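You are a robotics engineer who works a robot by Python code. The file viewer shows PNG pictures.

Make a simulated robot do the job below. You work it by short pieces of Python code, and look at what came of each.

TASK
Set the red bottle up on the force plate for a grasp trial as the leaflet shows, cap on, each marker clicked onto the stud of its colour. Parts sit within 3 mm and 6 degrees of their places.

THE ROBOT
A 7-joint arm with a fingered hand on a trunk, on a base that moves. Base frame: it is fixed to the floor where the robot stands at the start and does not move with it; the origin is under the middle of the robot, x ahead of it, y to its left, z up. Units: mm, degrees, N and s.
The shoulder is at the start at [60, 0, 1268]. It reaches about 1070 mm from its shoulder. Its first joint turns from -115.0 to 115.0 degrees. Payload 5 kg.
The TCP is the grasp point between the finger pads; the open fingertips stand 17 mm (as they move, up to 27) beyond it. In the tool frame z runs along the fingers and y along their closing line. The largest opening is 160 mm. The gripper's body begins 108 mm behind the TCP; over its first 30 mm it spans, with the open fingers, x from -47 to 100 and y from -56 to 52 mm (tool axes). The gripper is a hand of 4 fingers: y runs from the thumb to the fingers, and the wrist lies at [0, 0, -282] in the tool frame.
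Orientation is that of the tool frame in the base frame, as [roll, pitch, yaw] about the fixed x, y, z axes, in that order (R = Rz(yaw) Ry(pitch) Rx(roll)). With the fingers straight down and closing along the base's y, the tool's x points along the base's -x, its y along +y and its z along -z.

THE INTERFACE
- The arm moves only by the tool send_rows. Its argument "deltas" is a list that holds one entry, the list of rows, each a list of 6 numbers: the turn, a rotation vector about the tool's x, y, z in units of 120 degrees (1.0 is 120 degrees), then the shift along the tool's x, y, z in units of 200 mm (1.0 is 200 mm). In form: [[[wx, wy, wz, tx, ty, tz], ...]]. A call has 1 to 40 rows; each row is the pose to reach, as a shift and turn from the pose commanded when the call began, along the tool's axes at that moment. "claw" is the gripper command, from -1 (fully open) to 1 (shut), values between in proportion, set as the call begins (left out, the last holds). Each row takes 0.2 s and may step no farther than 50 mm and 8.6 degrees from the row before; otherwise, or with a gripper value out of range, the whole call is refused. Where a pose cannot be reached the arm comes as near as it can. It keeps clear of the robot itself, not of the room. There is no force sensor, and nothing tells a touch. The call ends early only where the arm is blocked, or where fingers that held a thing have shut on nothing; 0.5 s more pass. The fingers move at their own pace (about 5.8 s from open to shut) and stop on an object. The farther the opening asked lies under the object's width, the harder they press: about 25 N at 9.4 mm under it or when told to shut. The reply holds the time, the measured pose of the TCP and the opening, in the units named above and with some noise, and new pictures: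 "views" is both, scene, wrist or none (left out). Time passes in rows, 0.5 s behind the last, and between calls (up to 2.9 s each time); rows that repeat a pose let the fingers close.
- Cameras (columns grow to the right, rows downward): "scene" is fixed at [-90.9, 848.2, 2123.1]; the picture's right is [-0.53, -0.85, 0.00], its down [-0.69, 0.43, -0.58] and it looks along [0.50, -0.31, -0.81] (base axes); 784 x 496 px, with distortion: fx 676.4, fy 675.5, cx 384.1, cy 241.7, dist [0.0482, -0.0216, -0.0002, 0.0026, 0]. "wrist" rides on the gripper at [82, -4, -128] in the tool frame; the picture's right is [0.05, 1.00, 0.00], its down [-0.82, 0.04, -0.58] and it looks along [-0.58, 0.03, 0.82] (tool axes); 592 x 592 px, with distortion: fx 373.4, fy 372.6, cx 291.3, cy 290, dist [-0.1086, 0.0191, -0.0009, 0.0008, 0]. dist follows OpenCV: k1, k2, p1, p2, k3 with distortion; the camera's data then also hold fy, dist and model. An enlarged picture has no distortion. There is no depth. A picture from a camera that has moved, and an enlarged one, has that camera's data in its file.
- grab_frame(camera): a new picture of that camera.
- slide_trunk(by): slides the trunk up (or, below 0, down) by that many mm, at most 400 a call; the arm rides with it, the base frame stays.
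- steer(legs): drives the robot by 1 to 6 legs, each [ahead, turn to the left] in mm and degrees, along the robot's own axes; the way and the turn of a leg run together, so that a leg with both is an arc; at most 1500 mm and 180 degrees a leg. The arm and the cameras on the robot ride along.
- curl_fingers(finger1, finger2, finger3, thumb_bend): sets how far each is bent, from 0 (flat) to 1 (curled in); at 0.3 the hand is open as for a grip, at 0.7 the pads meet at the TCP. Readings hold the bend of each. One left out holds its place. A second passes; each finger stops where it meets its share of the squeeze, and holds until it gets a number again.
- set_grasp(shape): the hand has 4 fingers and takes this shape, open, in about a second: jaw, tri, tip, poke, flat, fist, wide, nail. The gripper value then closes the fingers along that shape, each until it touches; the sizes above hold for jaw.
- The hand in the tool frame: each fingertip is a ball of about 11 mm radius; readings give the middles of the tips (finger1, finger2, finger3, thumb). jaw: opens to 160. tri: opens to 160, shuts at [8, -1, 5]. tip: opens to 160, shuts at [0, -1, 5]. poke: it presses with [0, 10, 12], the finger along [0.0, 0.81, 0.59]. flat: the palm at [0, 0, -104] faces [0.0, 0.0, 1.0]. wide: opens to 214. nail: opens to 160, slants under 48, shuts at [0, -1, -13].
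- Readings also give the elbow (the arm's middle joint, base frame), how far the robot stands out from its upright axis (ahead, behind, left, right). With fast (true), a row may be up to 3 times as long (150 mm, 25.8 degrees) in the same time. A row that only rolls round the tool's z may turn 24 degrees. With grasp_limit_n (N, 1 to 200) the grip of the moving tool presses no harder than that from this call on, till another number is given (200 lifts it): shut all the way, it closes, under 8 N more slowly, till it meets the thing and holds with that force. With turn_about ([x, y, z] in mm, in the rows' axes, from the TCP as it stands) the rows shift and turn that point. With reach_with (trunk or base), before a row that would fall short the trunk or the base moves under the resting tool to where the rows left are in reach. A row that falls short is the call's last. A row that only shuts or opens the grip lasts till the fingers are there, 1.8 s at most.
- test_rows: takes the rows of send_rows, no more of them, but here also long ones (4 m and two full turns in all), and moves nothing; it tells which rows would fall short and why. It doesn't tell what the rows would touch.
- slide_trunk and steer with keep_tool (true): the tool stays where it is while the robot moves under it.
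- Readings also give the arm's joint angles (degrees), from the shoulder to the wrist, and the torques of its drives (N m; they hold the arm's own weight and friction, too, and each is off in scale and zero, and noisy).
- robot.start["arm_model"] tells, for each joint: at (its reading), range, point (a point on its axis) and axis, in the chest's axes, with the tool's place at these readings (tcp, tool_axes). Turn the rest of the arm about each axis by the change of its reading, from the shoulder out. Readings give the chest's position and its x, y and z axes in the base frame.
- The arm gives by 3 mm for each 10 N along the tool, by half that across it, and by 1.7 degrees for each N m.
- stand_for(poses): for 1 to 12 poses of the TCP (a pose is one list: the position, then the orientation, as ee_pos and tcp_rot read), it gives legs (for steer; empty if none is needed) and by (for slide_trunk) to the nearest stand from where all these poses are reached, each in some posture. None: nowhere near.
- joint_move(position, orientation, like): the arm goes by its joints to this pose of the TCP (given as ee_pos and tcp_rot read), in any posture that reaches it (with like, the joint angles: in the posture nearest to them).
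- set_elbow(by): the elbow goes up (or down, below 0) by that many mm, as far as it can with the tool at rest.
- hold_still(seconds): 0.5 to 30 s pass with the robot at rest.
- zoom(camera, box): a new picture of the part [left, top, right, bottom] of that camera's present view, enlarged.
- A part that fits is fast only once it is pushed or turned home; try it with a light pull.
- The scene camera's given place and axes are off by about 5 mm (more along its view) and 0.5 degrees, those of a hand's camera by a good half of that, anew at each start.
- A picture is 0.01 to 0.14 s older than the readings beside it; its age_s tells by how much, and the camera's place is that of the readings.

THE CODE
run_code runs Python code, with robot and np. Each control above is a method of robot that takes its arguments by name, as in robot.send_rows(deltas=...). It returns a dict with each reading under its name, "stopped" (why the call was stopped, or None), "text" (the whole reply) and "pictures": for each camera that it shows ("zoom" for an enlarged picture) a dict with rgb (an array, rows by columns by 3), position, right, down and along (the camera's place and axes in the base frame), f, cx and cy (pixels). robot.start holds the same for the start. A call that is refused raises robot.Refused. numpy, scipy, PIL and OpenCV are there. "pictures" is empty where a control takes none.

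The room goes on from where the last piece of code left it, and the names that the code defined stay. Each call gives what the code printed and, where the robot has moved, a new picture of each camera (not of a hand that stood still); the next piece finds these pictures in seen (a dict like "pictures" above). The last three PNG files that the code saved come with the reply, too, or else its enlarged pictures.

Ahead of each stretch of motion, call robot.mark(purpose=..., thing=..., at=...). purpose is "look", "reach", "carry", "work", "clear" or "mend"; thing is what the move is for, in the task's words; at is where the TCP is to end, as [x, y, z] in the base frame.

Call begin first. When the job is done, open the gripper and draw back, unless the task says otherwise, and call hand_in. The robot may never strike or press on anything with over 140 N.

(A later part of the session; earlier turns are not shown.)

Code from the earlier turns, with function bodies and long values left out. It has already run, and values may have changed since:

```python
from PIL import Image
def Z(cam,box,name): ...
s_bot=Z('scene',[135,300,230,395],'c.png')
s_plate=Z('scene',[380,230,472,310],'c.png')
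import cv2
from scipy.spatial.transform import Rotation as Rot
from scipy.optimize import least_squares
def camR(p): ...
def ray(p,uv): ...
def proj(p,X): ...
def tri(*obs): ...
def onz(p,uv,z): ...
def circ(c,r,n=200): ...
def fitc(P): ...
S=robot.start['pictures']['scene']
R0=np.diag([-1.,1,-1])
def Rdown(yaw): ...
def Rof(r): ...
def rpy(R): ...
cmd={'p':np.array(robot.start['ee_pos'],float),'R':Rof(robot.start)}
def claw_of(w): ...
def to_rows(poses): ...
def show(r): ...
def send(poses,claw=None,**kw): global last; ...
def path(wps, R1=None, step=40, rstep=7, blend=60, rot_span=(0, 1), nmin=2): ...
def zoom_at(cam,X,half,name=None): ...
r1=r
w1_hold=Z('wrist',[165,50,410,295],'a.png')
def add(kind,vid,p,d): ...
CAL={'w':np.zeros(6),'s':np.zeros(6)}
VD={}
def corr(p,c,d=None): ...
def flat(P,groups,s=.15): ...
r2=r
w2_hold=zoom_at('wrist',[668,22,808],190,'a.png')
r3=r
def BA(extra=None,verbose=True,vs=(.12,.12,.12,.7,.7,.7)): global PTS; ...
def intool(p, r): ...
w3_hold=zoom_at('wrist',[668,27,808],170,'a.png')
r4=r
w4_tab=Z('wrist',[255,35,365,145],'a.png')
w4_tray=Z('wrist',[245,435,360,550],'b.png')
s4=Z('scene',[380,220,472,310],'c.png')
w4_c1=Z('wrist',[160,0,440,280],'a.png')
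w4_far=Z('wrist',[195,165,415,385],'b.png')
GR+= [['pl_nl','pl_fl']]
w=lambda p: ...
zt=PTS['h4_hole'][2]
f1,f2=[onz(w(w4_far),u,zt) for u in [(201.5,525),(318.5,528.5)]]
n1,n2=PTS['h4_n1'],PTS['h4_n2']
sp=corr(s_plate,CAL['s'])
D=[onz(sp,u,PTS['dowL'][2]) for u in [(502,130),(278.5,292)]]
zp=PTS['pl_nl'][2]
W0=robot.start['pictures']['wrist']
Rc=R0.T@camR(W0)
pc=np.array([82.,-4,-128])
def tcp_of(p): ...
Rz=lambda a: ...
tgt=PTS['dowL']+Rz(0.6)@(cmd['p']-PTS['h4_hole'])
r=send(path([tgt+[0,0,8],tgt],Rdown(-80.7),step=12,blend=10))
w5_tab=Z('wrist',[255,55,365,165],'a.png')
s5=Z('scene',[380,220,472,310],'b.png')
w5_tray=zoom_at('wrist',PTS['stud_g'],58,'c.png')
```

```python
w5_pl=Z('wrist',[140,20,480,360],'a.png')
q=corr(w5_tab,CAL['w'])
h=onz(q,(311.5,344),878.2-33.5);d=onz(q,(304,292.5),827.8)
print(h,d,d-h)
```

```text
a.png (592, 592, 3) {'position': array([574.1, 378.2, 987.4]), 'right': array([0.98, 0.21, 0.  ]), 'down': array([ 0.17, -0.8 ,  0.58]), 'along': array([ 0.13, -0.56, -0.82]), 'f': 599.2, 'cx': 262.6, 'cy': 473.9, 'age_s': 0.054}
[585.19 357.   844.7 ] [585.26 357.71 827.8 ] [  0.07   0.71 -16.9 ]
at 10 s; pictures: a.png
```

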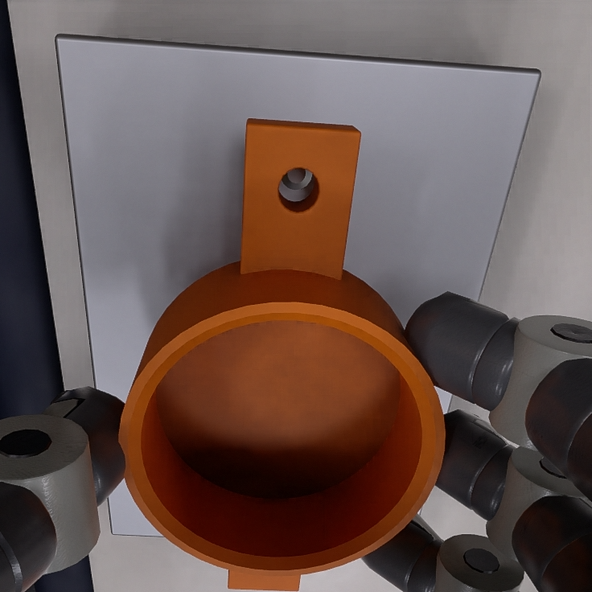

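```python
q=corr(w5_pl,CAL['w'])
a,b,c=[onz(q,u,808.6) for u in [(55,33.5),(541,69),(110.5,535)]]
print(a,b,c,np.linalg.norm(b-a),np.linalg.norm(c-a),np.degrees(np.arctan2(*(c-a)[1::-1])),np.degrees(np.arctan2(*(b-a)[1::-1])))
f1,f2,h=[onz(q,u,844.7) for u in [(227.5,589),(299,591.5),(298.5,190)]]
print('holder yaw',np.degrees(np.arctan2(*((f1+f2)/2-h)[1::-1])),np.linalg.norm((f1+f2)/2-h))
add('w',5,w5_pl,{'pl_nl':(55,33.5),'pl_fl':(541,69),'pl_nr':(110.5,535)})
add('s',0,s_plate,{'pl_nr':(652.5,225)})
add('w',5,w5_tab,{'dowL':(304,292.5),'h5_hole':(311.5,344),'h5_n1':(148,140),'h5_n2':(503.5,166)})
add('s',5,s5,{'h5_hole':(295,292),'h5_n1':(292.5,327.5),'h5_n2':(253.5,289)})
add('w',5,w5_tray,{'stud_b':(229,286),'stud_y':(183.5,332.5),'stud_g':(307,327),'disc_b':(231,247),'disc_y':(185.5,295),'disc_g':(307.5,289)})
GR[-1]=['pl_nl','pl_fl','pl_nr']
BA(lambda P:flat(P,GR),verbose=['dow','h5','pl'],vs=(.1,.1,.1,.8,.8,.8))
```

```text
[522.92 371.88 808.6 ] [639.89 390.45 808.6 ] [547.26 214.54 808.6 ] 118.42648128489147 159.20961274772915 -81.20950518332907 9.021363565120359
holder yaw -81.06207115827877 124.13657302313966
wrist [-0.11 -0.06 -0.12 -2.04 -2.29 -0.5 ] +- [0.08 0.11 0.17 1.12 1.84 2.33]
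scene [-0.26  0.29 -0.39 -0.03 -3.81 -5.13] +- [0.1  0.12 0.16 3.5  3.16 4.33]
rms 0.6230732787217463 [('tabn1', 'w', 1, 3.0)]
view 0 [-0.02  0.08 -0.05 -0.05  0.2  -0.34]
view 1 [ 0.02  0.01  0.01 -0.91 -0.71  0.06]
view 2 [ 0.02 -0.1  -0.01  1.02  0.26  0.31]
view 4 [ 0.01  0.01  0.02  0.63 -0.31  0.12]
view 5 [-0.03  0.01  0.04 -0.7   0.54 -0.25]
dowL [584.1  358.2  828.35] [1.16 1.05 3.01]
pl_nl [522.04 372.08 808.95] [1.25 1.18 2.95]
pl_fl [638.59 390.75 808.95] [1.25 1.03 2.96]
pl_nr [546.41 215.41 808.97] [1.03 1.1  2.95]
h5_hole [584.04 357.47 845.12] [1.15 1.06 3.05]
h5_n1 [570.33 367.15 844.67] [1.17 1.08 2.99]
h5_n2 [593.86 370.83 845.09] [1.18 1.05 3.06]
at 10 s; pictures: none, as the robot has not moved
```

```python
p0=cmd['p'].copy()
tgt=p0+[0,0.6,-30]
robot.mark(purpose='work',thing='orange holder',at=tgt.tolist())
r=send(path([p0+[0,0.6,-4],tgt],step=5,blend=1))
r6=r
w6_tab=Z('wrist',[255,55,365,165],'a.png')
s6=Z('scene',[380,220,472,310],'b.png')
print(tcp_of(w6_tab))
```

```text
t 12.4 pos [591.8, 299.7, 834.4] rot [179.5, 0.0, 99.2] gap 64.8 stopped None
   err [1.46 0.43 5.4 ] [ 0.08 -0.49 -0.1 ] tips [[30.3, 39.0, 6.1], [-0.1, 48.0, 5.6], [-30.6, 35.9, 5.6], [-0.2, -45.4, 4.3]]
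   q [-47.9, 65.1, -26.8, 85.2, 28.3, 45.4, -18.3] tau [0.33, -23.49, -4.12, -6.03, -0.07, -0.26, 0.04]
a.png (592, 592, 3) {'position': array([573.7, 380.4, 960.6]), 'right': array([0.98, 0.21, 0.01]), 'down': array([ 0.17, -0.8 ,  0.58]), 'along': array([ 0.13, -0.56, -0.82]), 'f': 1841.6, 'cx': 199.7, 'cy': 1216.9, 'age_s': 0.031}
b.png (501, 784, 3) {'position': array([ -90.9,  848.2, 2123.1]), 'right': array([-0.53, -0.85,  0.  ]), 'down': array([-0.69,  0.43, -0.58]), 'along': array([ 0.5 , -0.31, -0.81]), 'f': 3762.7, 'cx': 159.3, 'cy': 120.9, 'age_s': 0.037}
(array([591.42, 300.34, 832.53]), array([  0.27,   0.06, -80.74]))
at 12 s; pictures: scene, wrist, a.png, b.png
```

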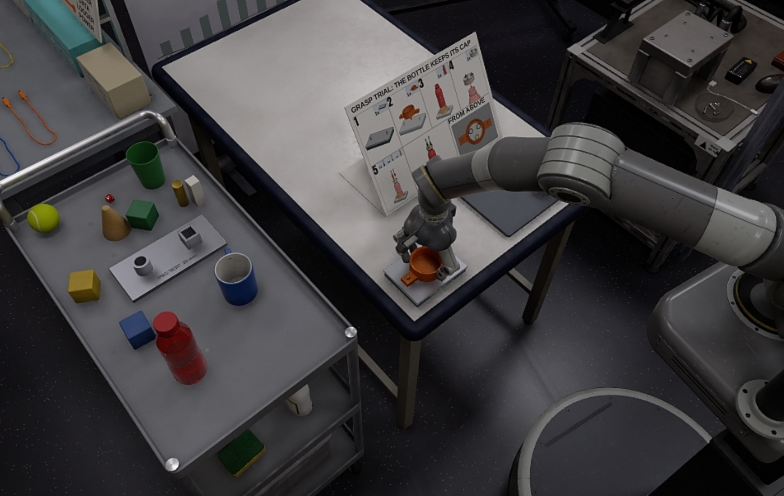

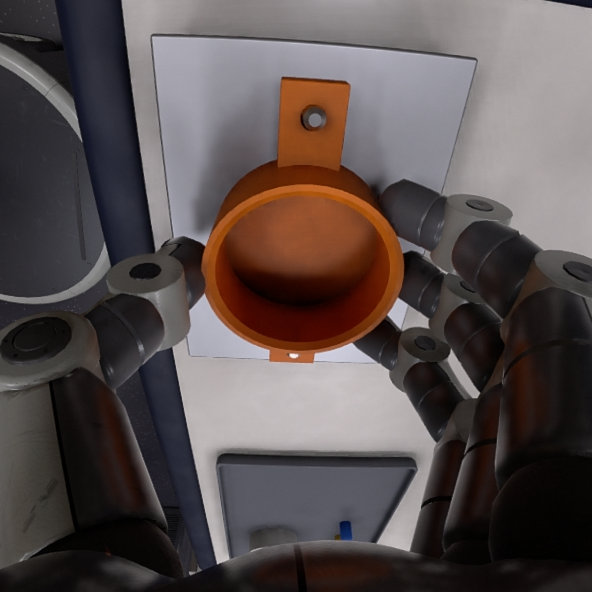

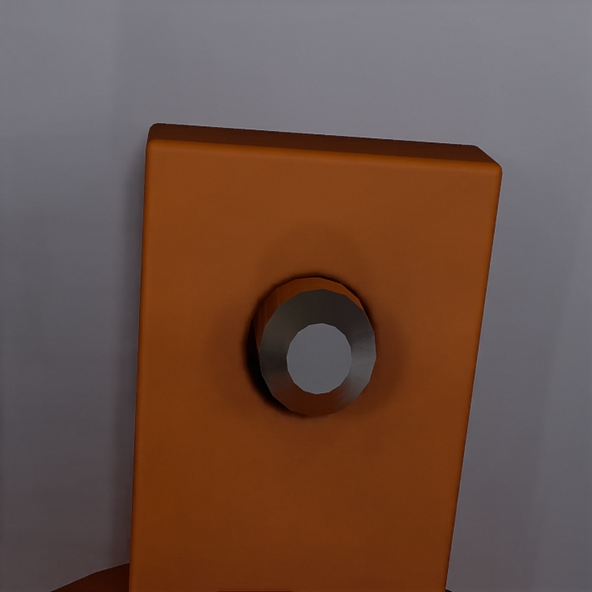

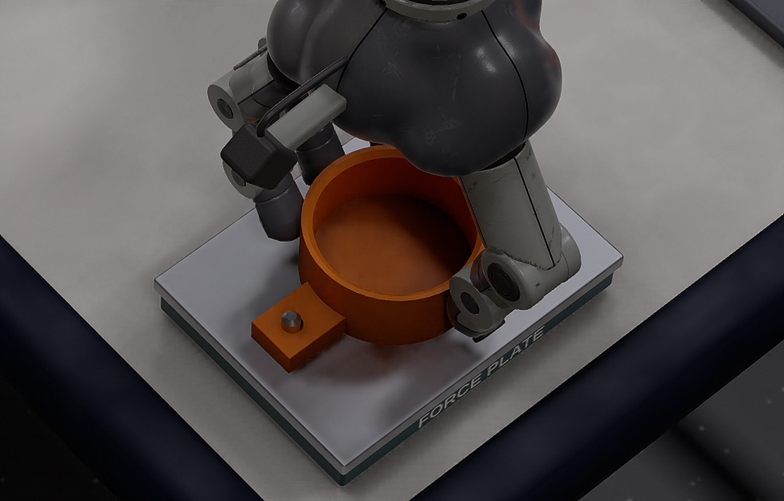

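```python
print(tri((corr(w6_tab,CAL['w']),(152,123)),(corr(s6,CAL['s']),(291.5,372.5))),tri((corr(w6_tab,CAL['w']),(146,140)),(corr(s6,CAL['s']),(291.5,357.5))))
p0=cmd['p'].copy();R=cmd['R']
robot.mark(purpose='work',thing='orange holder',at=(p0+[0,0,-3]).tolist())
r=send([(p0+[0,0,-2],R),(p0+[0,0,-3.5],R)])
s6b=Z('scene',[390,245,445,300],'a.png')
r=send([(p0+[0,0,1],R),(p0+[0,0,4],R),(p0+[0,0,5.8],R)])
s6c=Z('scene',[390,245,445,300],'b.png')
```

```text
(array([570.51, 368.21, 810.58]), [1.74, 1.74]) (array([570.46, 368.42, 822.46]), [1.46, 1.46])
t 13.1 pos [592.0, 299.8, 834.0] rot [179.6, 0.0, 99.2] gap 64.9 stopped None
   err [1.66 0.53 8.5 ] [ 0.06 -0.39 -0.1 ] tips [[29.7, 39.4, 6.0], [-0.1, 48.0, 5.6], [-30.6, 35.9, 5.6], [-0.2, -45.4, 4.3]]
   q [-47.8, 65.3, -26.7, 85.0, 28.3, 45.5, -18.3] tau [0.39, -19.41, -2.52, -5.98, 0.07, -0.6, 0.02]
a.png (501, 784, 3) {'position': array([ -90.9,  848.2, 2123.1]), 'right': array([-0.53, -0.85,  0.  ]), 'down': array([-0.69,  0.43, -0.58]), 'along': array([ 0.5 , -0.31, -0.81]), 'f': 6157.2, 'cx': 88.3, 'cy': -30.0, 'age_s': 0.035}
t 14.0 pos [590.8, 300.1, 834.4] rot [179.6, 0.0, 99.2] gap 64.5 stopped None
   err [ 0.46  0.83 -0.4 ] [ 0.06 -0.39 -0.1 ] tips [[29.9, 39.1, 6.1], [0.3, 48.3, 6.3], [-30.5, 36.7, 5.7], [-0.2, -45.4, 4.3]]
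   q [-47.9, 64.8, -26.7, 85.4, 28.1, 45.5, -18.2] tau [-1.05, -28.83, -4.95, -8.55, 0.14, 0.16, 0.15]
b.png (501, 784, 3) {'position': array([ -90.9,  848.2, 2123.1]), 'right': array([-0.53, -0.85,  0.  ]), 'down': array([-0.69,  0.43, -0.58]), 'along': array([ 0.5 , -0.31, -0.81]), 'f': 6157.2, 'cx': 88.3, 'cy': -30.0, 'age_s': 0.049}
at 14 s; pictures: scene, wrist, a.png, b.png
```

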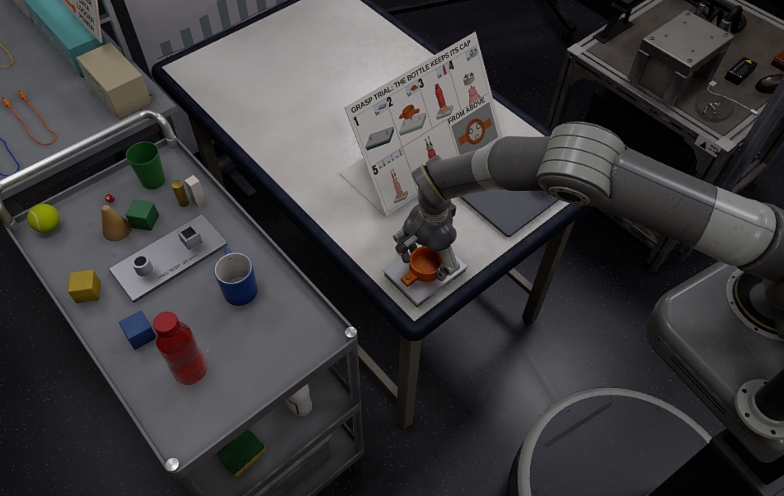

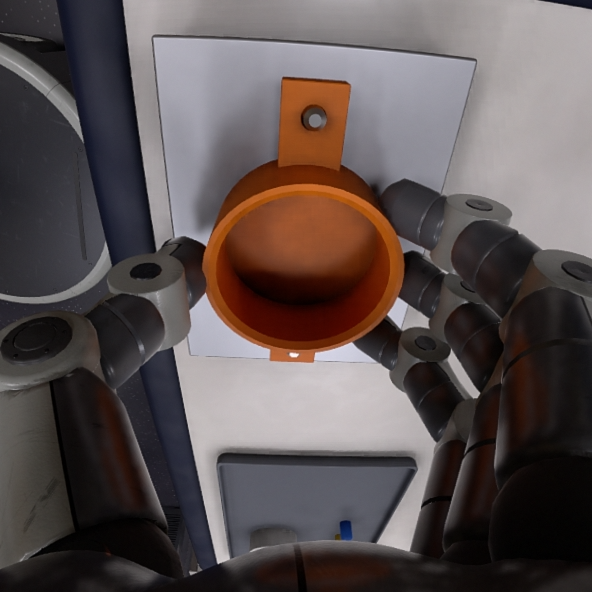

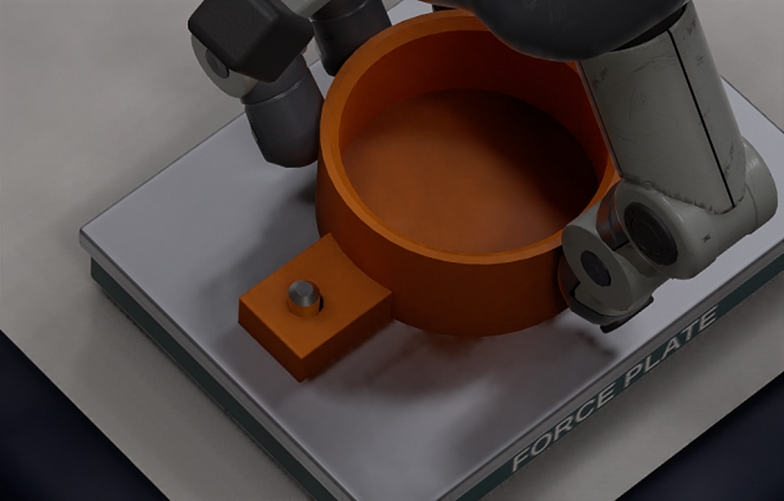

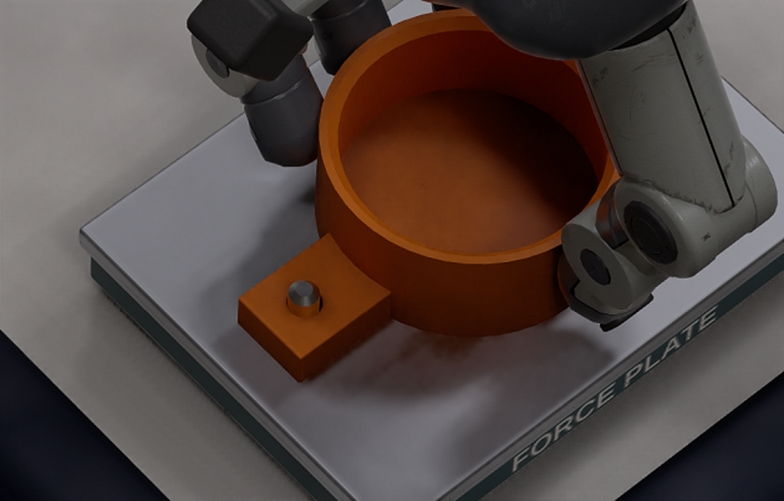

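```python
p0=cmd['p'].copy()
robot.mark(purpose='work',thing='orange holder',at=(p0+[0,0,2]).tolist())
r=send([(p0+[0,0,2],R)])
s6d=Z('scene',[390,245,445,300],'a.png')
```

```text
t 14.3 pos [590.8, 300.4, 834.9] rot [179.8, -0.1, 99.3] gap 64.5 stopped None
   err [ 0.46  1.13 -1.9 ] [ 0.13 -0.18 -0.  ] tips [[29.9, 39.1, 6.1], [0.3, 48.3, 6.3], [-30.3, 36.4, 5.6], [-0.2, -45.4, 4.3]]
   q [-47.9, 64.8, -26.7, 85.3, 28.0, 45.7, -18.2] tau [-0.75, -29.71, -5.92, -8.94, -0.01, -0.04, 0.05]
a.png (501, 784, 3) {'position': array([ -90.9,  848.2, 2123.1]), 'right': array([-0.53, -0.85,  0.  ]), 'down': array([-0.69,  0.43, -0.58]), 'along': array([ 0.5 , -0.31, -0.81]), 'f': 6157.2, 'cx': 88.3, 'cy': -30.0, 'age_s': 0.048}
at 14 s; pictures: scene, wrist, a.png
```

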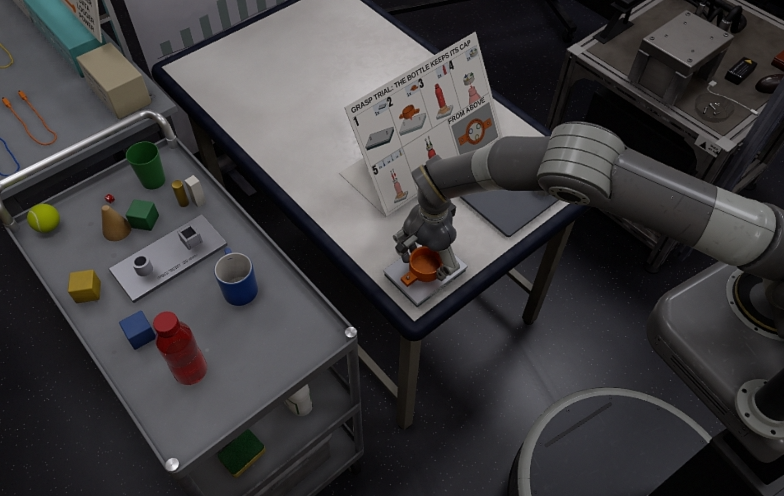

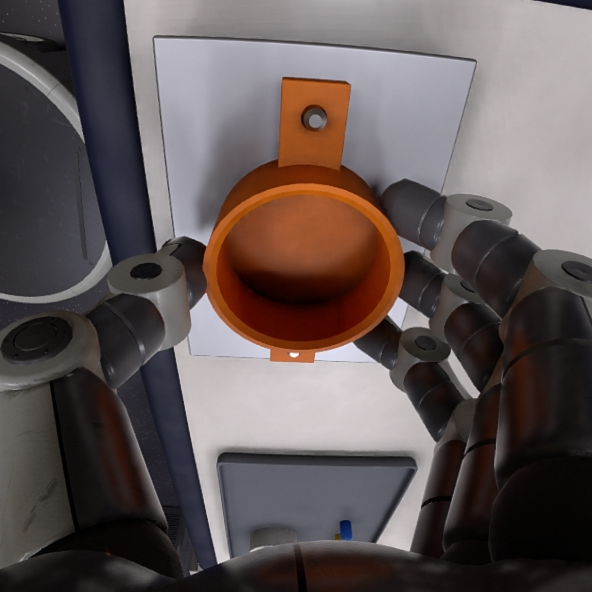

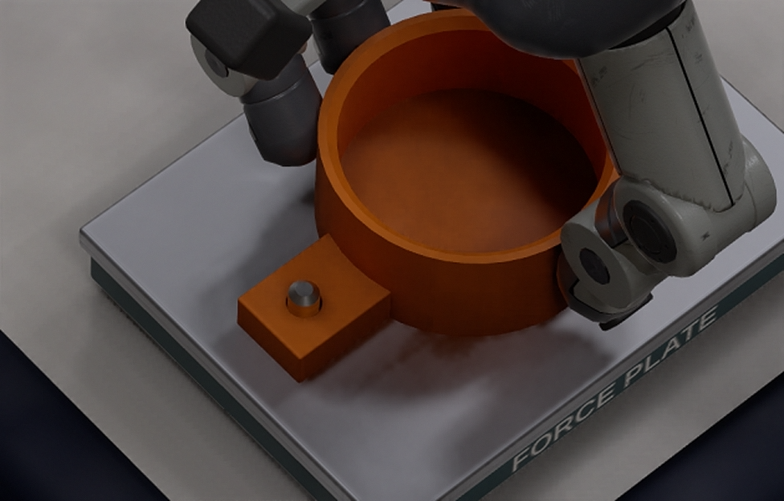

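```python
q=corr(w4_far,CAL['w'],VD[4])
for z in (898,900,902):
    print(z,fitc([onz(q,u,z) for u in [(295,55),(558,272),(285,501),(23,275),(100,128),(480,125)]]),fitc([onz(q,u,z-3) for u in [(295,85),(520,280),(285,472),(60,277)]]))
print('holder centre then',PTS['h4_hole']+56*np.array([np.cos(np.radians(-81.6)),np.sin(np.radians(-81.6)),0]))
for z in (868,870,872,874):print('floor',z,fitc([onz(q,u,z) for u in [(84,215),(130,312),(280,379),(430,312),(484,200)]]))
sb=Z('scene',[140,305,224,389],'a.png')
q=corr(s_bot,CAL['s'])
base=[(360,422),(390,442),(430,447),(470,437),(505,408),(521,360)]
cap=[(310,60),(362,110),(288,167),(237,120),(262,77),(340,150)]
for z in (750,800,850,900):
    c,rr,e=fitc([onz(q,u,z) for u in base]);print('base',z,c,rr,e)
for z in (950,1000,1050,1100):
    c,rr,e=fitc([onz(q,u,z) for u in cap]);print('cap',z,c,rr,e)
s_ball=Z('scene',[10,185,95,250],'b.png')
```

```text
898 (array([601.82, 286.93]), np.float64(39.36592444581066), np.float64(0.2626813483513441)) (array([602.03, 286.59]), np.float64(34.81796708082558), np.float64(0.020923618637975913))
900 (array([601.47, 288.25]), np.float64(38.718930816441585), np.float64(0.2583640825603896)) (array([601.68, 287.88]), np.float64(34.259489017009145), np.float64(0.020588005073903553))
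902 (array([601.11, 289.56]), np.float64(38.07193718706003), np.float64(0.2540468167694562)) (array([601.33, 289.17]), np.float64(33.70101095318989), np.float64(0.0202523915098414))
holder centre then [601.5  288.22 878.25]
floor 868 (array([601.62, 286.24]), np.float64(34.615296178607046), np.float64(0.4937662403515653))
floor 870 (array([601.34, 287.31]), np.float64(34.15889720155921), np.float64(0.4872559852947063))
floor 872 (array([601.06, 288.37]), np.float64(33.70249822451958), np.float64(0.4807457302377532))
floor 874 (array([600.77, 289.44]), np.float64(33.24609924746025), np.float64(0.4742354751808671))
a.png (501, 784, 3) {'position': array([ -90.9,  848.2, 2123.1]), 'right': array([-0.53, -0.85,  0.  ]), 'down': array([-0.69,  0.43, -0.58]), 'along': array([ 0.5 , -0.31, -0.81]), 'f': 4042.6, 'cx': 1595.9, 'cy': -377.2, 'age_s': 0.048}
base 750 [667.78 867.77] 35.68425235411614 0.471192830938114
base 800 [640.29 867.06] 34.39086726171763 0.45411432311014627
base 850 [612.79 866.35] 33.09748216933202 0.4370358152822601
base 900 [585.3  865.64] 31.804097076933413 0.4199573074544071
cap 950 [680.67 868.54] 22.928366034965745 0.2772024898242838
cap 1000 [647.97 867.68] 21.956405536755653 0.2654515491025609
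cap 1050 [615.26 866.82] 20.98444503849183 0.2537006083809091
cap 1100 [582.56 865.95] 20.012484540259525 0.24194966765916723
b.png (501, 784, 3) {'position': array([ -90.9,  848.2, 2123.1]), 'right': array([-0.53, -0.85,  0.  ]), 'down': array([-0.69,  0.43, -0.58]), 'along': array([ 0.5 , -0.31, -0.81]), 'f': 5243.0, 'cx': 2944.6, 'cy': 436.9, 'age_s': 0.048}
at 14 s; pictures: a.png, b.png
```

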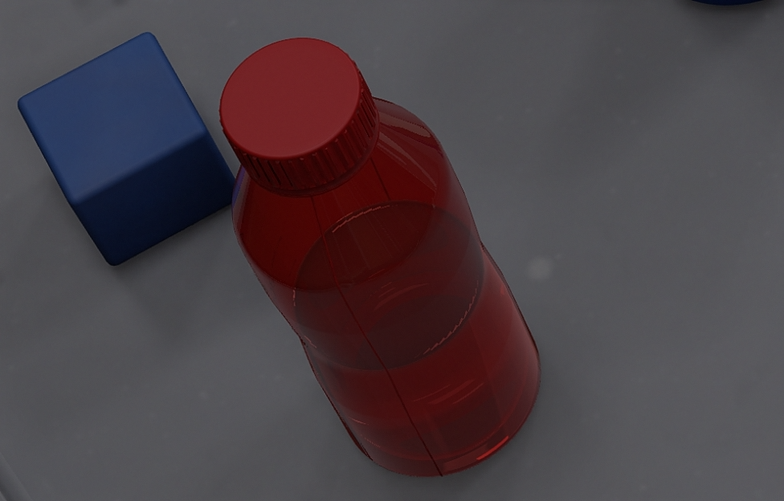

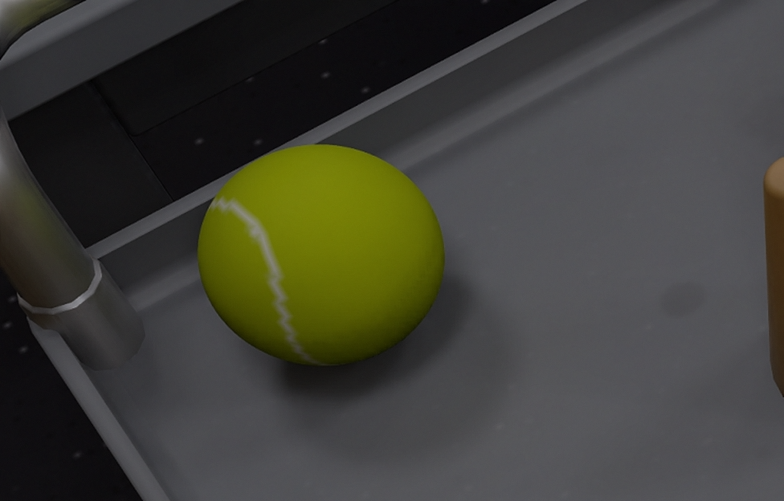

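```python
def pose(p,yaw):return [float(x) for x in list(p)+rpy(Rdown(yaw))]
print(robot.stand_for(poses=[pose([613,866,985],-40),pose([613,866,1110],-40),pose([592,303,950],-80),pose([592,303,1120],0),pose([740,-124,800],0),pose([655,-102,800],0),pose([740,-124,950],0)])['text'])
Sc=corr(S,CAL['s'])
print('table legs',onz(Sc,(405,427),0),onz(Sc,(529,323),0),'cart wheel',onz(Sc,(356,470),0))
print('view bottom',[onz(Sc,(u,495),0) for u in (200,360,500)])
for z in (200,250,300,350):print(z,fitc([onz(Sc,u,z) for u in [(519,480),(535,423),(575,394),(620,388),(670,404),(708,432)]]))
print('chest',[onz(Sc,u,1160) for u in [(650,325),(665,296),(755,243),(745,440)]])
# bottle profile
q=corr(sb,CAL['s'])
im=sb['rgb'].copy();im=np.clip(im*1.6,0,255).astype(np.uint8)
for z,rr in [(853,33),(920,33),(945,31),(975,33),(990,33),(1025,21),(1053,21)]:
    for u in proj(q,circ((613,866.6,z),rr,60)):cv2.circle(im,(int(u[0]),int(u[1])),1,(0,255,0),-1)
Image.fromarray(im).save('a.png')
```

```text
legs: [[0.0, 45.0], [318.2, 0.0], [0.0, -45.0]]
by: 0.0
table legs [534.44 365.77   0.  ] [ 626.05 -216.01    0.  ] cart wheel [498.58 569.41   0.  ]
view bottom [array([ 681.23, 1009.35,    0.  ]), array([427.78, 596.53,   0.  ]), array([207.75, 233.02,   0.  ])]
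200 (array([ -3.87, -23.07]), np.float64(308.74521488077335), np.float64(0.9803123077123002))
250 (array([-6.13, -0.49]), np.float64(300.74452262920977), np.float64(0.9549089112978074))
300 (array([-8.38, 22.08]), np.float64(292.7438303776127), np.float64(0.9295055148840903))
350 (array([-10.63,  44.66]), np.float64(284.743138126019), np.float64(0.9041021184703815))
chest [array([ 132.76,  199.95, 1160.  ]), array([ 159.92,  139.83, 1160.  ]), array([ 158.38,  -70.91, 1160.  ]), array([ -73.95,  219.17, 1160.  ])]
at 14 s; pictures: scene, wrist, a.png
```

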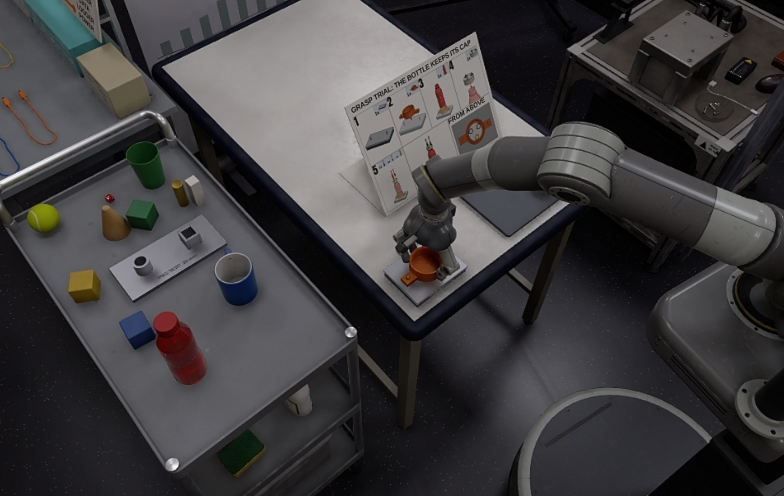

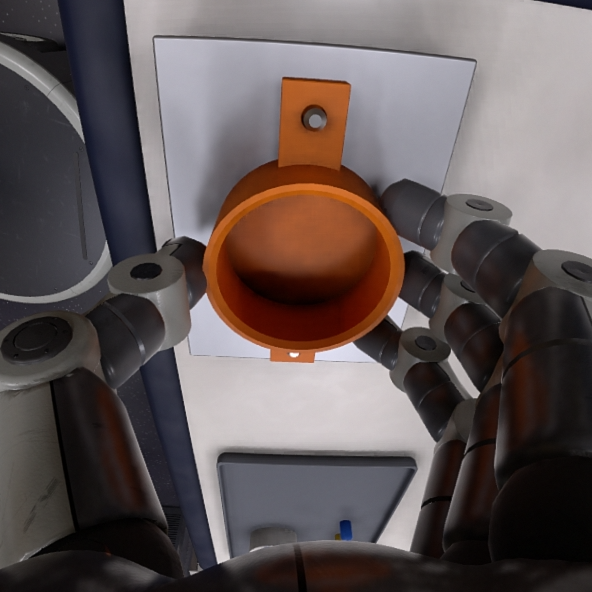

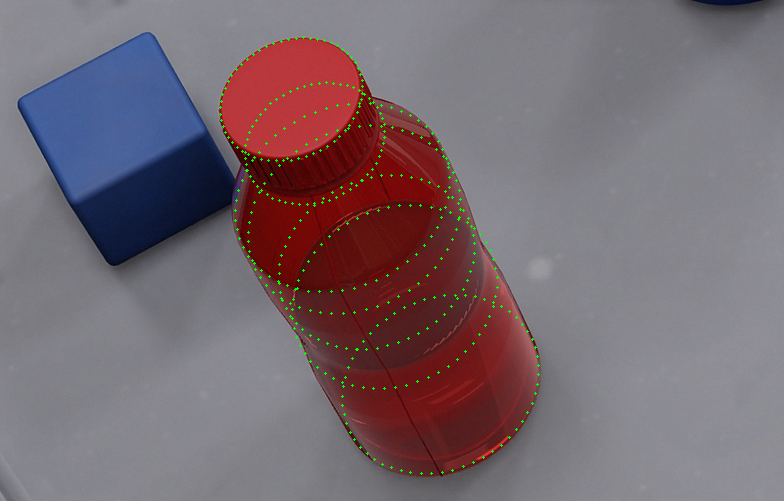

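```python
robot.mark(purpose='clear',thing='orange holder',at=[585,420,1125])
p0=cmd['p'].copy()
ps=[(p0,cmd['R'])]+path([p0+[0,0,170],[585,420,1125]],step=45,blend=90)
print(robot.test_rows(deltas=[to_rows(ps)])['text'])
r=send(ps,claw=claw_of(104))
r7=r
s7=Z('scene',[380,220,472,310],'a.png')
w7=zoom_at('wrist',[592,303,820],75,'b.png')
w7_tray=zoom_at('wrist',[690,-90,820],50,'c.png')
```

```text
every row is in reach
fingertips at the last pose, as now bent (base frame): [[619.0, 456.0, 1119.0], [634.0, 428.0, 1119.0], [627.0, 397.0, 1119.0], [540.0, 413.0, 1121.0]]
t 17.7 pos [583.8, 418.8, 1125.9] rot [179.8, 0.2, 99.3] gap 103.4 stopped None
   err [-1.2 -1.2  0.9] [-0.17 -0.23  0.  ] tips [[30.4, 61.9, 6.7], [0.1, 62.1, 6.3], [-30.0, 62.7, 6.1], [-0.1, -63.5, 4.1]]
   q [-59.3, 48.2, -36.8, 69.5, 3.6, 84.0, -10.5] tau [0.19, -30.47, -5.33, -13.22, 0.07, -0.13, 0.01]
a.png (501, 784, 3) {'position': array([ -90.9,  848.2, 2123.1]), 'right': array([-0.53, -0.85,  0.  ]), 'down': array([-0.69,  0.43, -0.58]), 'along': array([ 0.5 , -0.31, -0.81]), 'f': 3762.7, 'cx': 159.3, 'cy': 120.9, 'age_s': 0.021}
at 18 s; pictures: scene, wrist, a.png, b.png, c.png
```

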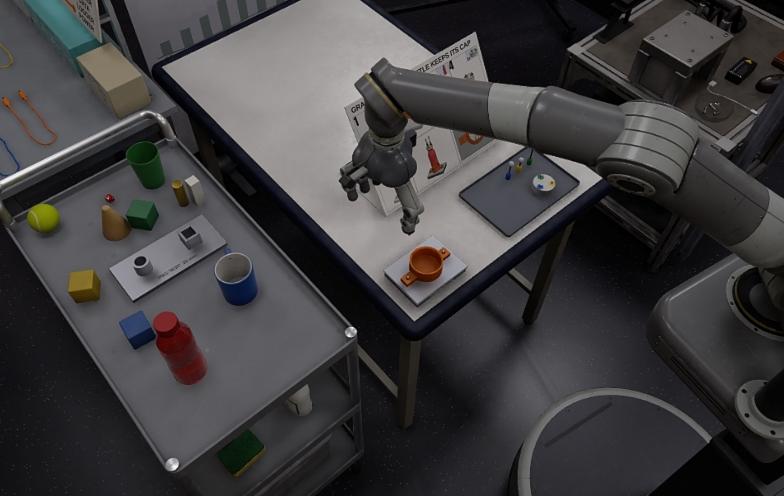

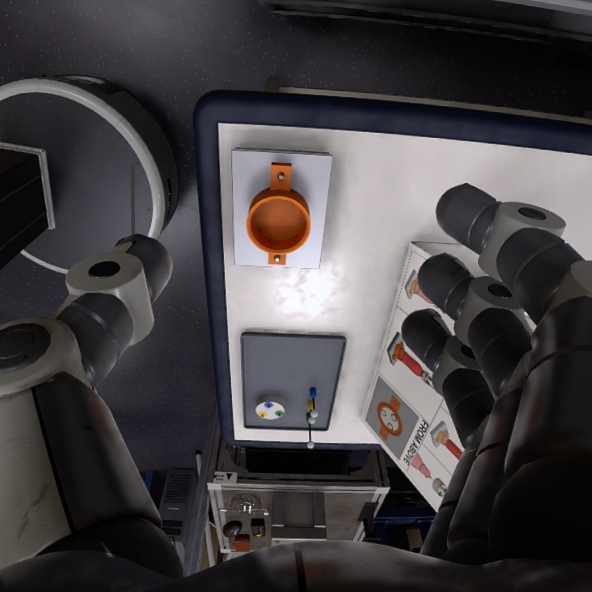

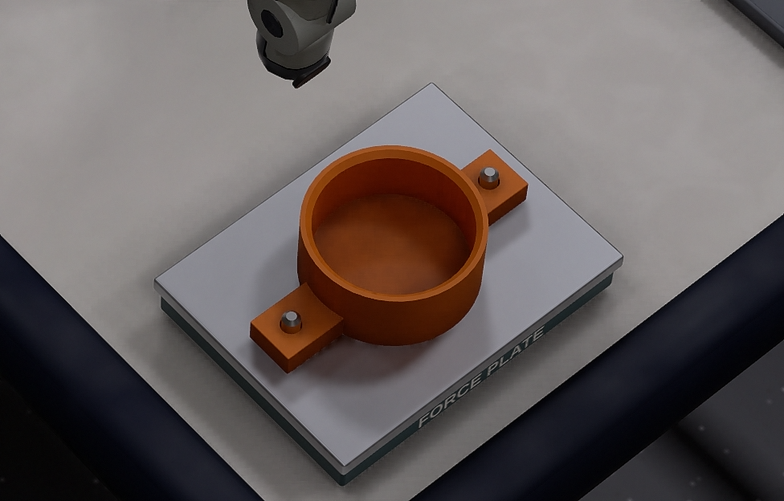

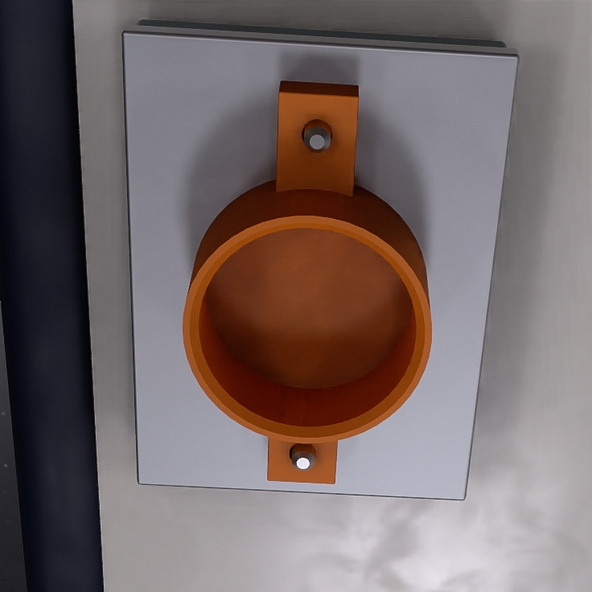

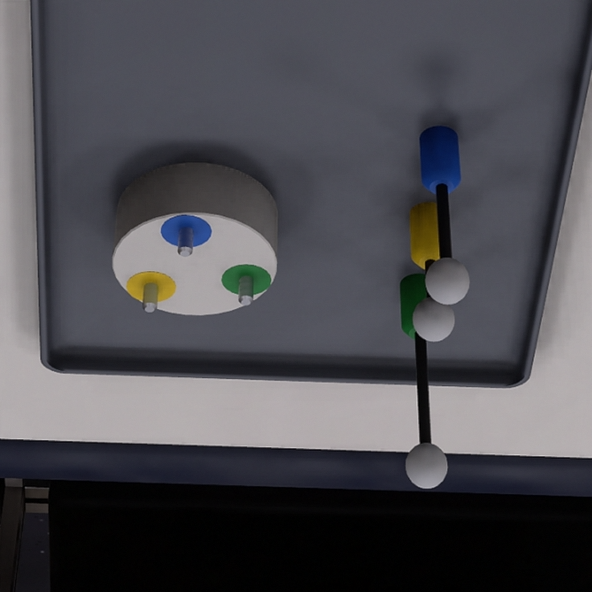

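```python
add('w',7,w7,{'pl_nl':(122.5,31.5),'pl_fl':(519,55.5),'pl_nr':(138,484),'pl_fr':(465,499.5),'dowL':(317,142),'dowR':(303,463.5)})
add('s',0,s_plate,{'pl_fr':(436,30),'dowR':(502,130)})
add('w',7,w7_tray,{'stud_b':(185.5,251.5),'stud_y':(149.5,307.5),'stud_g':(245.5,300.5),'disc_b':(186,231),'disc_y':(151,287),'disc_g':(246.5,280),'ball_b':(447.5,281.5),'ball_y':(433.5,319),'ball_g':(426.5,465.5)})
GR[-1]=['pl_nl','pl_fl','pl_nr','pl_fr'];GR.append(['dowL','dowR'])
VS=(.1,.1,.1,.8,.8,.8)
BA(lambda P:flat(P,GR),verbose=['dow','pl','ball','stud'],vs=VS)
robot.mark(purpose='reach',thing='red bottle',at=[613,866,981])
r=robot.steer(legs=[[0,75],[325,-35]],keep_tool=True);last=r
print(r['text'])
```

```text
wrist [-0.14 -0.06 -0.16 -1.8  -2.45 -0.55] +- [0.07 0.1  0.16 1.08 1.83 2.35]
scene [-0.25  0.25 -0.41  0.66 -3.07 -7.16] +- [0.1  0.11 0.15 3.36 2.97 4.  ]
rms 0.6643857904414644 [('tabn1', 'w', 1, 2.9)]
view 0 [-0.02  0.07 -0.06 -0.18  0.14 -0.09]
view 1 [ 0.02 -0.    0.01 -0.82 -0.67  0.12]
view 2 [ 0.02 -0.11 -0.01  1.16  0.28  0.32]
view 4 [ 0.05  0.01 -0.01  0.57 -0.19  0.25]
view 5 [-0.01 -0.    0.01 -0.82  0.78 -0.3 ]
view 7 [-0.03  0.04  0.08  0.16 -0.28 -0.42]
stud_y [ 643.16 -116.3   815.86] [1.03 1.09 2.93]
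stud_b [649.61 -84.01 815.87] [0.97 1.05 2.93]
stud_g [ 674.34 -105.62  815.86] [1.   1.04 2.93]
ball_g [ 740.22 -123.99  856.05] [1.03 0.98 2.93]
ball_y [733.97 -84.53 828.09] [0.96 0.96 2.94]
ball_b [727.68 -45.02 842.03] [0.88 0.92 2.91]
dowL [584.23 358.48 827.43] [1.04 0.99 2.96]
pl_nl [521.92 372.41 808.39] [1.13 1.12 2.93]
pl_fl [638.9  391.15 808.38] [1.12 0.94 2.93]
pl_nr [546.5  215.5  808.42] [0.92 1.07 2.93]
pl_fr [663.95 234.52 808.39] [0.89 0.86 2.93]
dowR [601.59 248.13 827.42] [0.92 0.98 2.96]
time_s: 35.7
ee_pos: [584.0, 428.6, 1125.7]
tcp_rot: [-179.9, -0.1, 100.2]
finger_gap: 103.4
shape: jaw
bend: [0.44, 0.44, 0.44, 0.44]
fingertips: [[30.4, 61.9, 6.7], [0.1, 62.1, 6.3], [-30.0, 62.7, 6.1], [-0.1, -63.5, 4.1]]
joint angles: [-39.7, 9.9, -65.1, 129.3, -2.2, 55.1, -18.6]
joint torques: [-0.78, -7.97, -1.84, -12.01, -0.04, -0.12, 0.1]
elbow: [274.1, 387.1, 1647.0]
trunk travel left (down, up): [-877.0, 113.0]
robot x, y, heading: [177.1, 269.5, 39.9]
stands out: [514.0, 302.0, 345.0, 345.0]
chest position: [175.7, 272.2, 1268.1]
chest axes: [[0.7686, 0.6397, -0.0003], [-0.6397, 0.7686, -0.0001], [0.0002, 0.0002, 1.0]]
at 36 s; pictures: scene, wrist
```

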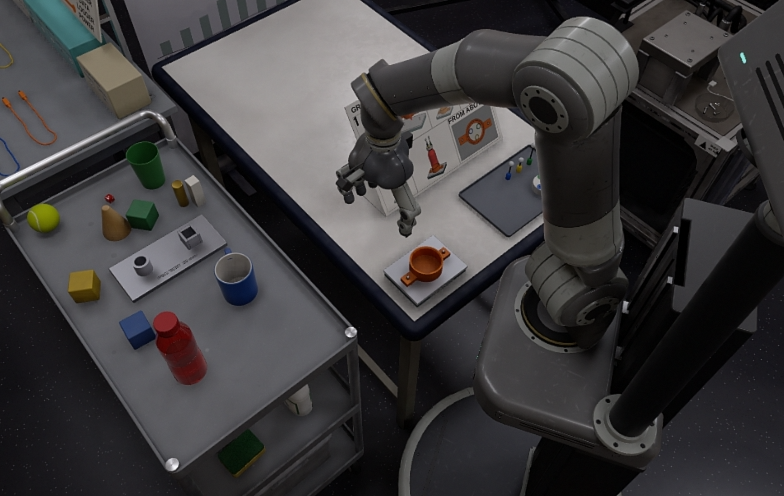

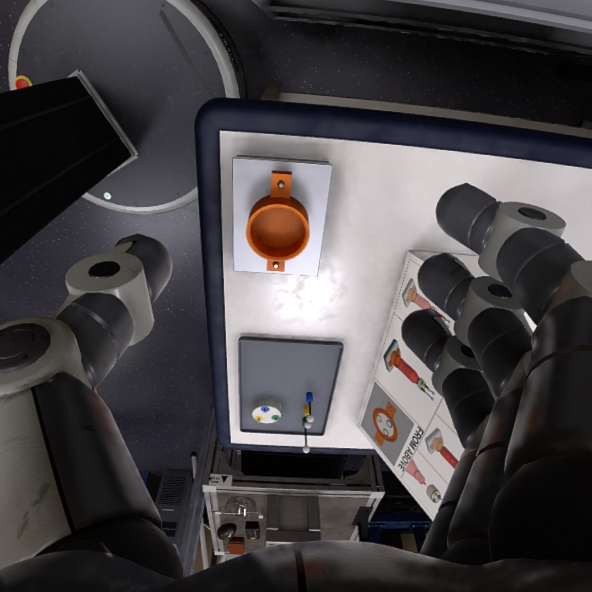

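```python
r8=r
w8=zoom_at('wrist',[592,303,820],75)
w8_tray=zoom_at('wrist',[690,-90,820],50)
print(tcp_of(w8),tcp_of(seen['wrist']))
def overlay(p,kind,pts,name,d=None,gain=1.0):
    q=corr(p,CAL[kind],d);im=np.clip(p['rgb']*gain,0,255).astype(np.uint8).copy()
    for X in pts:
        u=proj(q,X)
        if np.all(np.abs(u)<5000):cv2.circle(im,(int(round(u[0])),int(round(u[1]))),1,(0,255,0),-1)
    Image.fromarray(im).save(name)
ks=['pl_nl','pl_fl','pl_nr','pl_fr','dowL','dowR']
overlay(w8,'w',[PTS[k] for k in ks],'a.png')
print({k:proj(corr(w8,CAL['w']),PTS[k]) for k in ks})
ks=['stud_b','stud_y','stud_g','ball_b','ball_y','ball_g']
overlay(w8_tray,'w',[PTS[k] for k in ks],'b.png')
print({k:proj(corr(w8_tray,CAL['w']),PTS[k]) for k in ks})
```

```text
(array([ 581.94,  427.69, 1125.42]), array([ -0.15,   0.05, -79.99])) (array([ 581.94,  427.69, 1125.42]), array([ -0.15,   0.05, -79.99]))
{'pl_nl': array([128.33,  32.6 ]), 'pl_fl': array([518.6 ,  60.91]), 'pl_nr': array([136.03, 476.33]), 'pl_fr': array([460.23, 495.49]), 'dowL': array([318.97, 144.82]), 'dowR': array([300.26, 459.13])}
{'stud_b': array([188.46, 254.81]), 'stud_y': array([152.19, 309.12]), 'stud_g': array([247.67, 303.44]), 'ball_b': array([447.57, 285.82]), 'ball_y': array([433.54, 322.93]), 'ball_g': array([424.67, 467.93])}
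at 36 s; pictures: a.png, b.png
```

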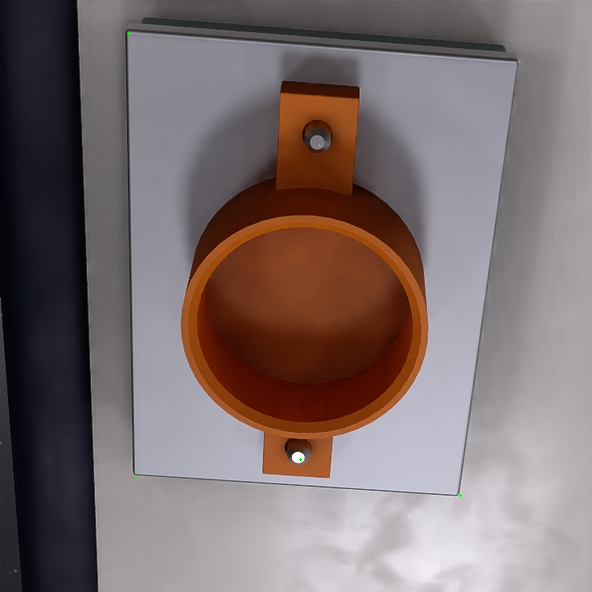

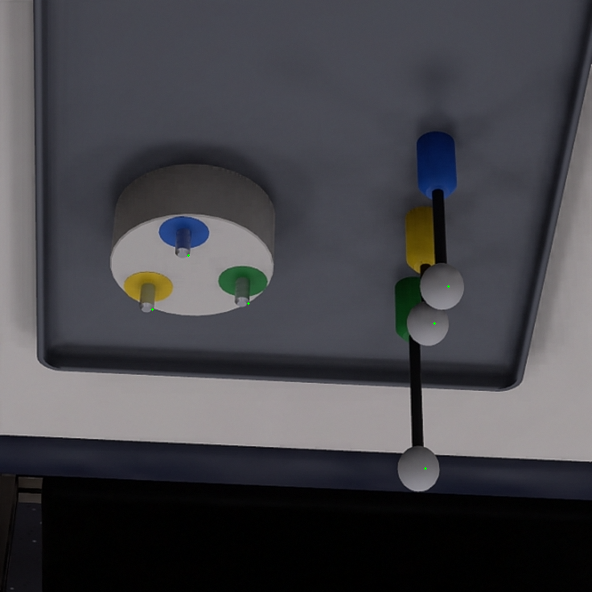

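```python
add('w',8,w8,{'pl_nl':(127,30),'pl_fl':(517.5,58.5),'pl_nr':(134,474.5),'pl_fr':(458.5,494.5),'dowL':(317.5,143),'dowR':(298.5,457.5)})
add('w',8,w8_tray,{'stud_b':(183,253),'stud_y':(147,307.5),'stud_g':(242,302.5),'ball_b':(442,286),'ball_y':(428,323),'ball_g':(418.5,468.5)})
BA(lambda P:flat(P,GR),verbose=False,vs=VS)
cmd['p']=np.array([583,428.0,1125.5]);cmd['R']=Rdown(-79.9)
robot.mark(purpose='reach',thing='red bottle',at=[613,866,981])
ps=path([[611,840,1125],[613,866,1105]],Rdown(-80),step=48,blend=40)
print(len(ps),robot.test_rows(deltas=[to_rows(ps+[(np.array([613,866,981]),Rdown(-80))])])['text'])
r=send(ps);r9=r
w9=zoom_at('wrist',[613,866,960],130,'a.png')
s9=Z('scene',[140,305,224,389],'b.png')
print(tcp_of(w9))
```

```text
wrist [-0.16 -0.04 -0.2  -1.75 -2.52 -0.63] +- [0.07 0.09 0.16 1.06 1.83 2.36]
scene [-0.24  0.23 -0.43  0.83 -2.78 -8.05] +- [0.09 0.11 0.14 3.3  2.91 3.86]
rms 0.6608690119761309 [('tabn1', 'w', 1, 2.9)]
view 0 [-0.02  0.06 -0.07 -0.22  0.1   0.01]
view 1 [ 0.03 -0.01 -0.   -0.82 -0.64  0.18]
view 2 [ 0.02 -0.11 -0.02  1.2   0.29  0.36]
view 4 [ 0.06 -0.01 -0.04  0.45 -0.11  0.24]
view 5 [-0.01 -0.   -0.02 -0.9   0.87 -0.36]
view 7 [-0.02  0.03  0.05  0.01 -0.06 -0.37]
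view 8 [-0.    0.04  0.14  0.32 -0.38 -0.15]
11 every row is in reach
fingertips at the last pose, as now bent (base frame): [[668.0, 907.0, 974.0], [673.0, 877.0, 975.0], [679.0, 848.0, 975.0], [549.0, 855.0, 978.0]]
t 38.5 pos [611.8, 867.1, 1106.4] rot [-179.9, 0.0, 100.2] gap 103.4 stopped None
   err [-1.2  1.1  1.4] [-0.02  0.1   0.2 ] tips [[30.4, 61.9, 6.7], [0.1, 62.1, 6.3], [-30.0, 62.7, 6.1], [-0.1, -63.5, 4.1]]
   q [-38.3, 52.9, -43.4, 68.0, 10.5, 85.4, 1.0] tau [-0.82, -30.42, -7.29, -12.11, 0.04, -0.21, 0.03]
b.png (501, 784, 3) {'position': array([ -90.9,  848.2, 2123.1]), 'right': array([-0.53, -0.85,  0.  ]), 'down': array([-0.69,  0.43, -0.58]), 'along': array([ 0.5 , -0.31, -0.81]), 'f': 4042.6, 'cx': 1595.9, 'cy': -377.2, 'age_s': 0.023}
(array([ 612.63,  865.39, 1105.23]), array([ -0.23,  -0.03, -79.97]))
at 39 s; pictures: scene, wrist, a.png, b.png
```

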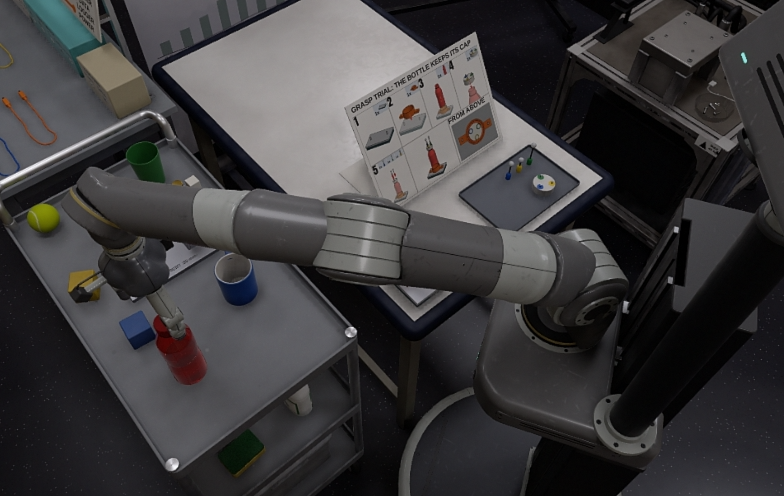

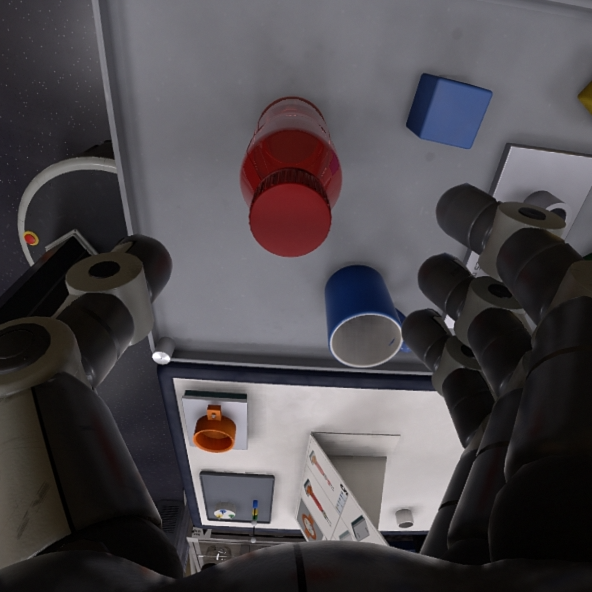

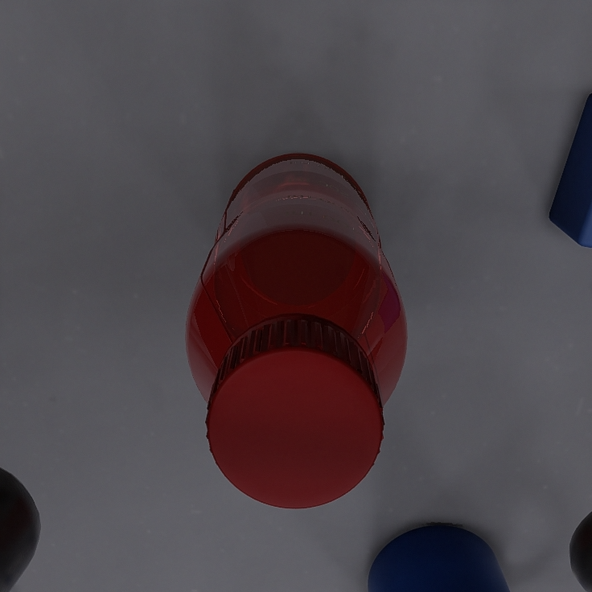

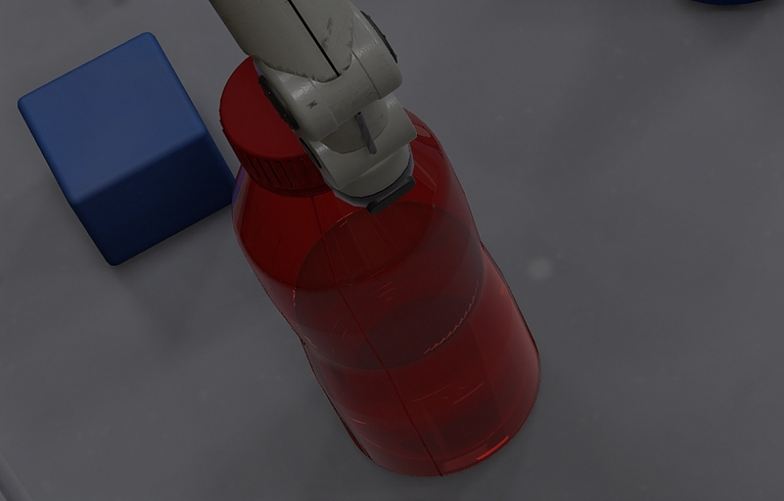

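```python
def fit_circle3(views,x0):
    def f(x):
        o=[]
        for q,us in views:
            for u in us:o.append(np.linalg.norm(onz(q,u,x[2])[:2]-x[:2])-x[3])
        return o
    s=least_squares(f,x0);return s.x,np.std(s.fun)
w9_cube=Z('wrist',[400,60,500,160],'a.png')
w9_pl=Z('wrist',[140,335,270,465],'b.png')
qw=corr(w9,CAL['w']);qs=corr(s_bot,CAL['s'])
capw=[(295,347),(383,425),(296,508),(208,428),(232,370),(358,484),(234,486)]
print(fit_circle3([(qw,capw),(qs,cap)],[613,866,1053,21]))
print(fit_circle3([(qw,[(298,153),(255,167),(234,192),(340,167),(362,191)]),(qs,base)],[613,866,853,33]))
```

```text
a.png (592, 592, 3) {'position': array([ 594.9,  945.6, 1233.2]), 'right': array([ 0.97,  0.23, -0.  ]), 'down': array([ 0.19, -0.79,  0.58]), 'along': array([ 0.13, -0.56, -0.82]), 'f': 1917.9, 'cx': -566.8, 'cy': 1275.5, 'age_s': 0.05}
b.png (592, 592, 3) {'position': array([ 594.9,  945.6, 1233.2]), 'right': array([ 0.97,  0.23, -0.  ]), 'down': array([ 0.19, -0.79,  0.58]), 'along': array([ 0.13, -0.56, -0.82]), 'f': 1597.8, 'cx': 680.5, 'cy': -193.6, 'age_s': 0.05}
(array([ 609.99,  867.94, 1057.41,   20.88]), np.float64(0.2713603737865835))
(array([610.13, 867.86, 853.7 ,  33.13]), np.float64(0.33153325359443375))
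at 39 s; pictures: a.png, b.png
```

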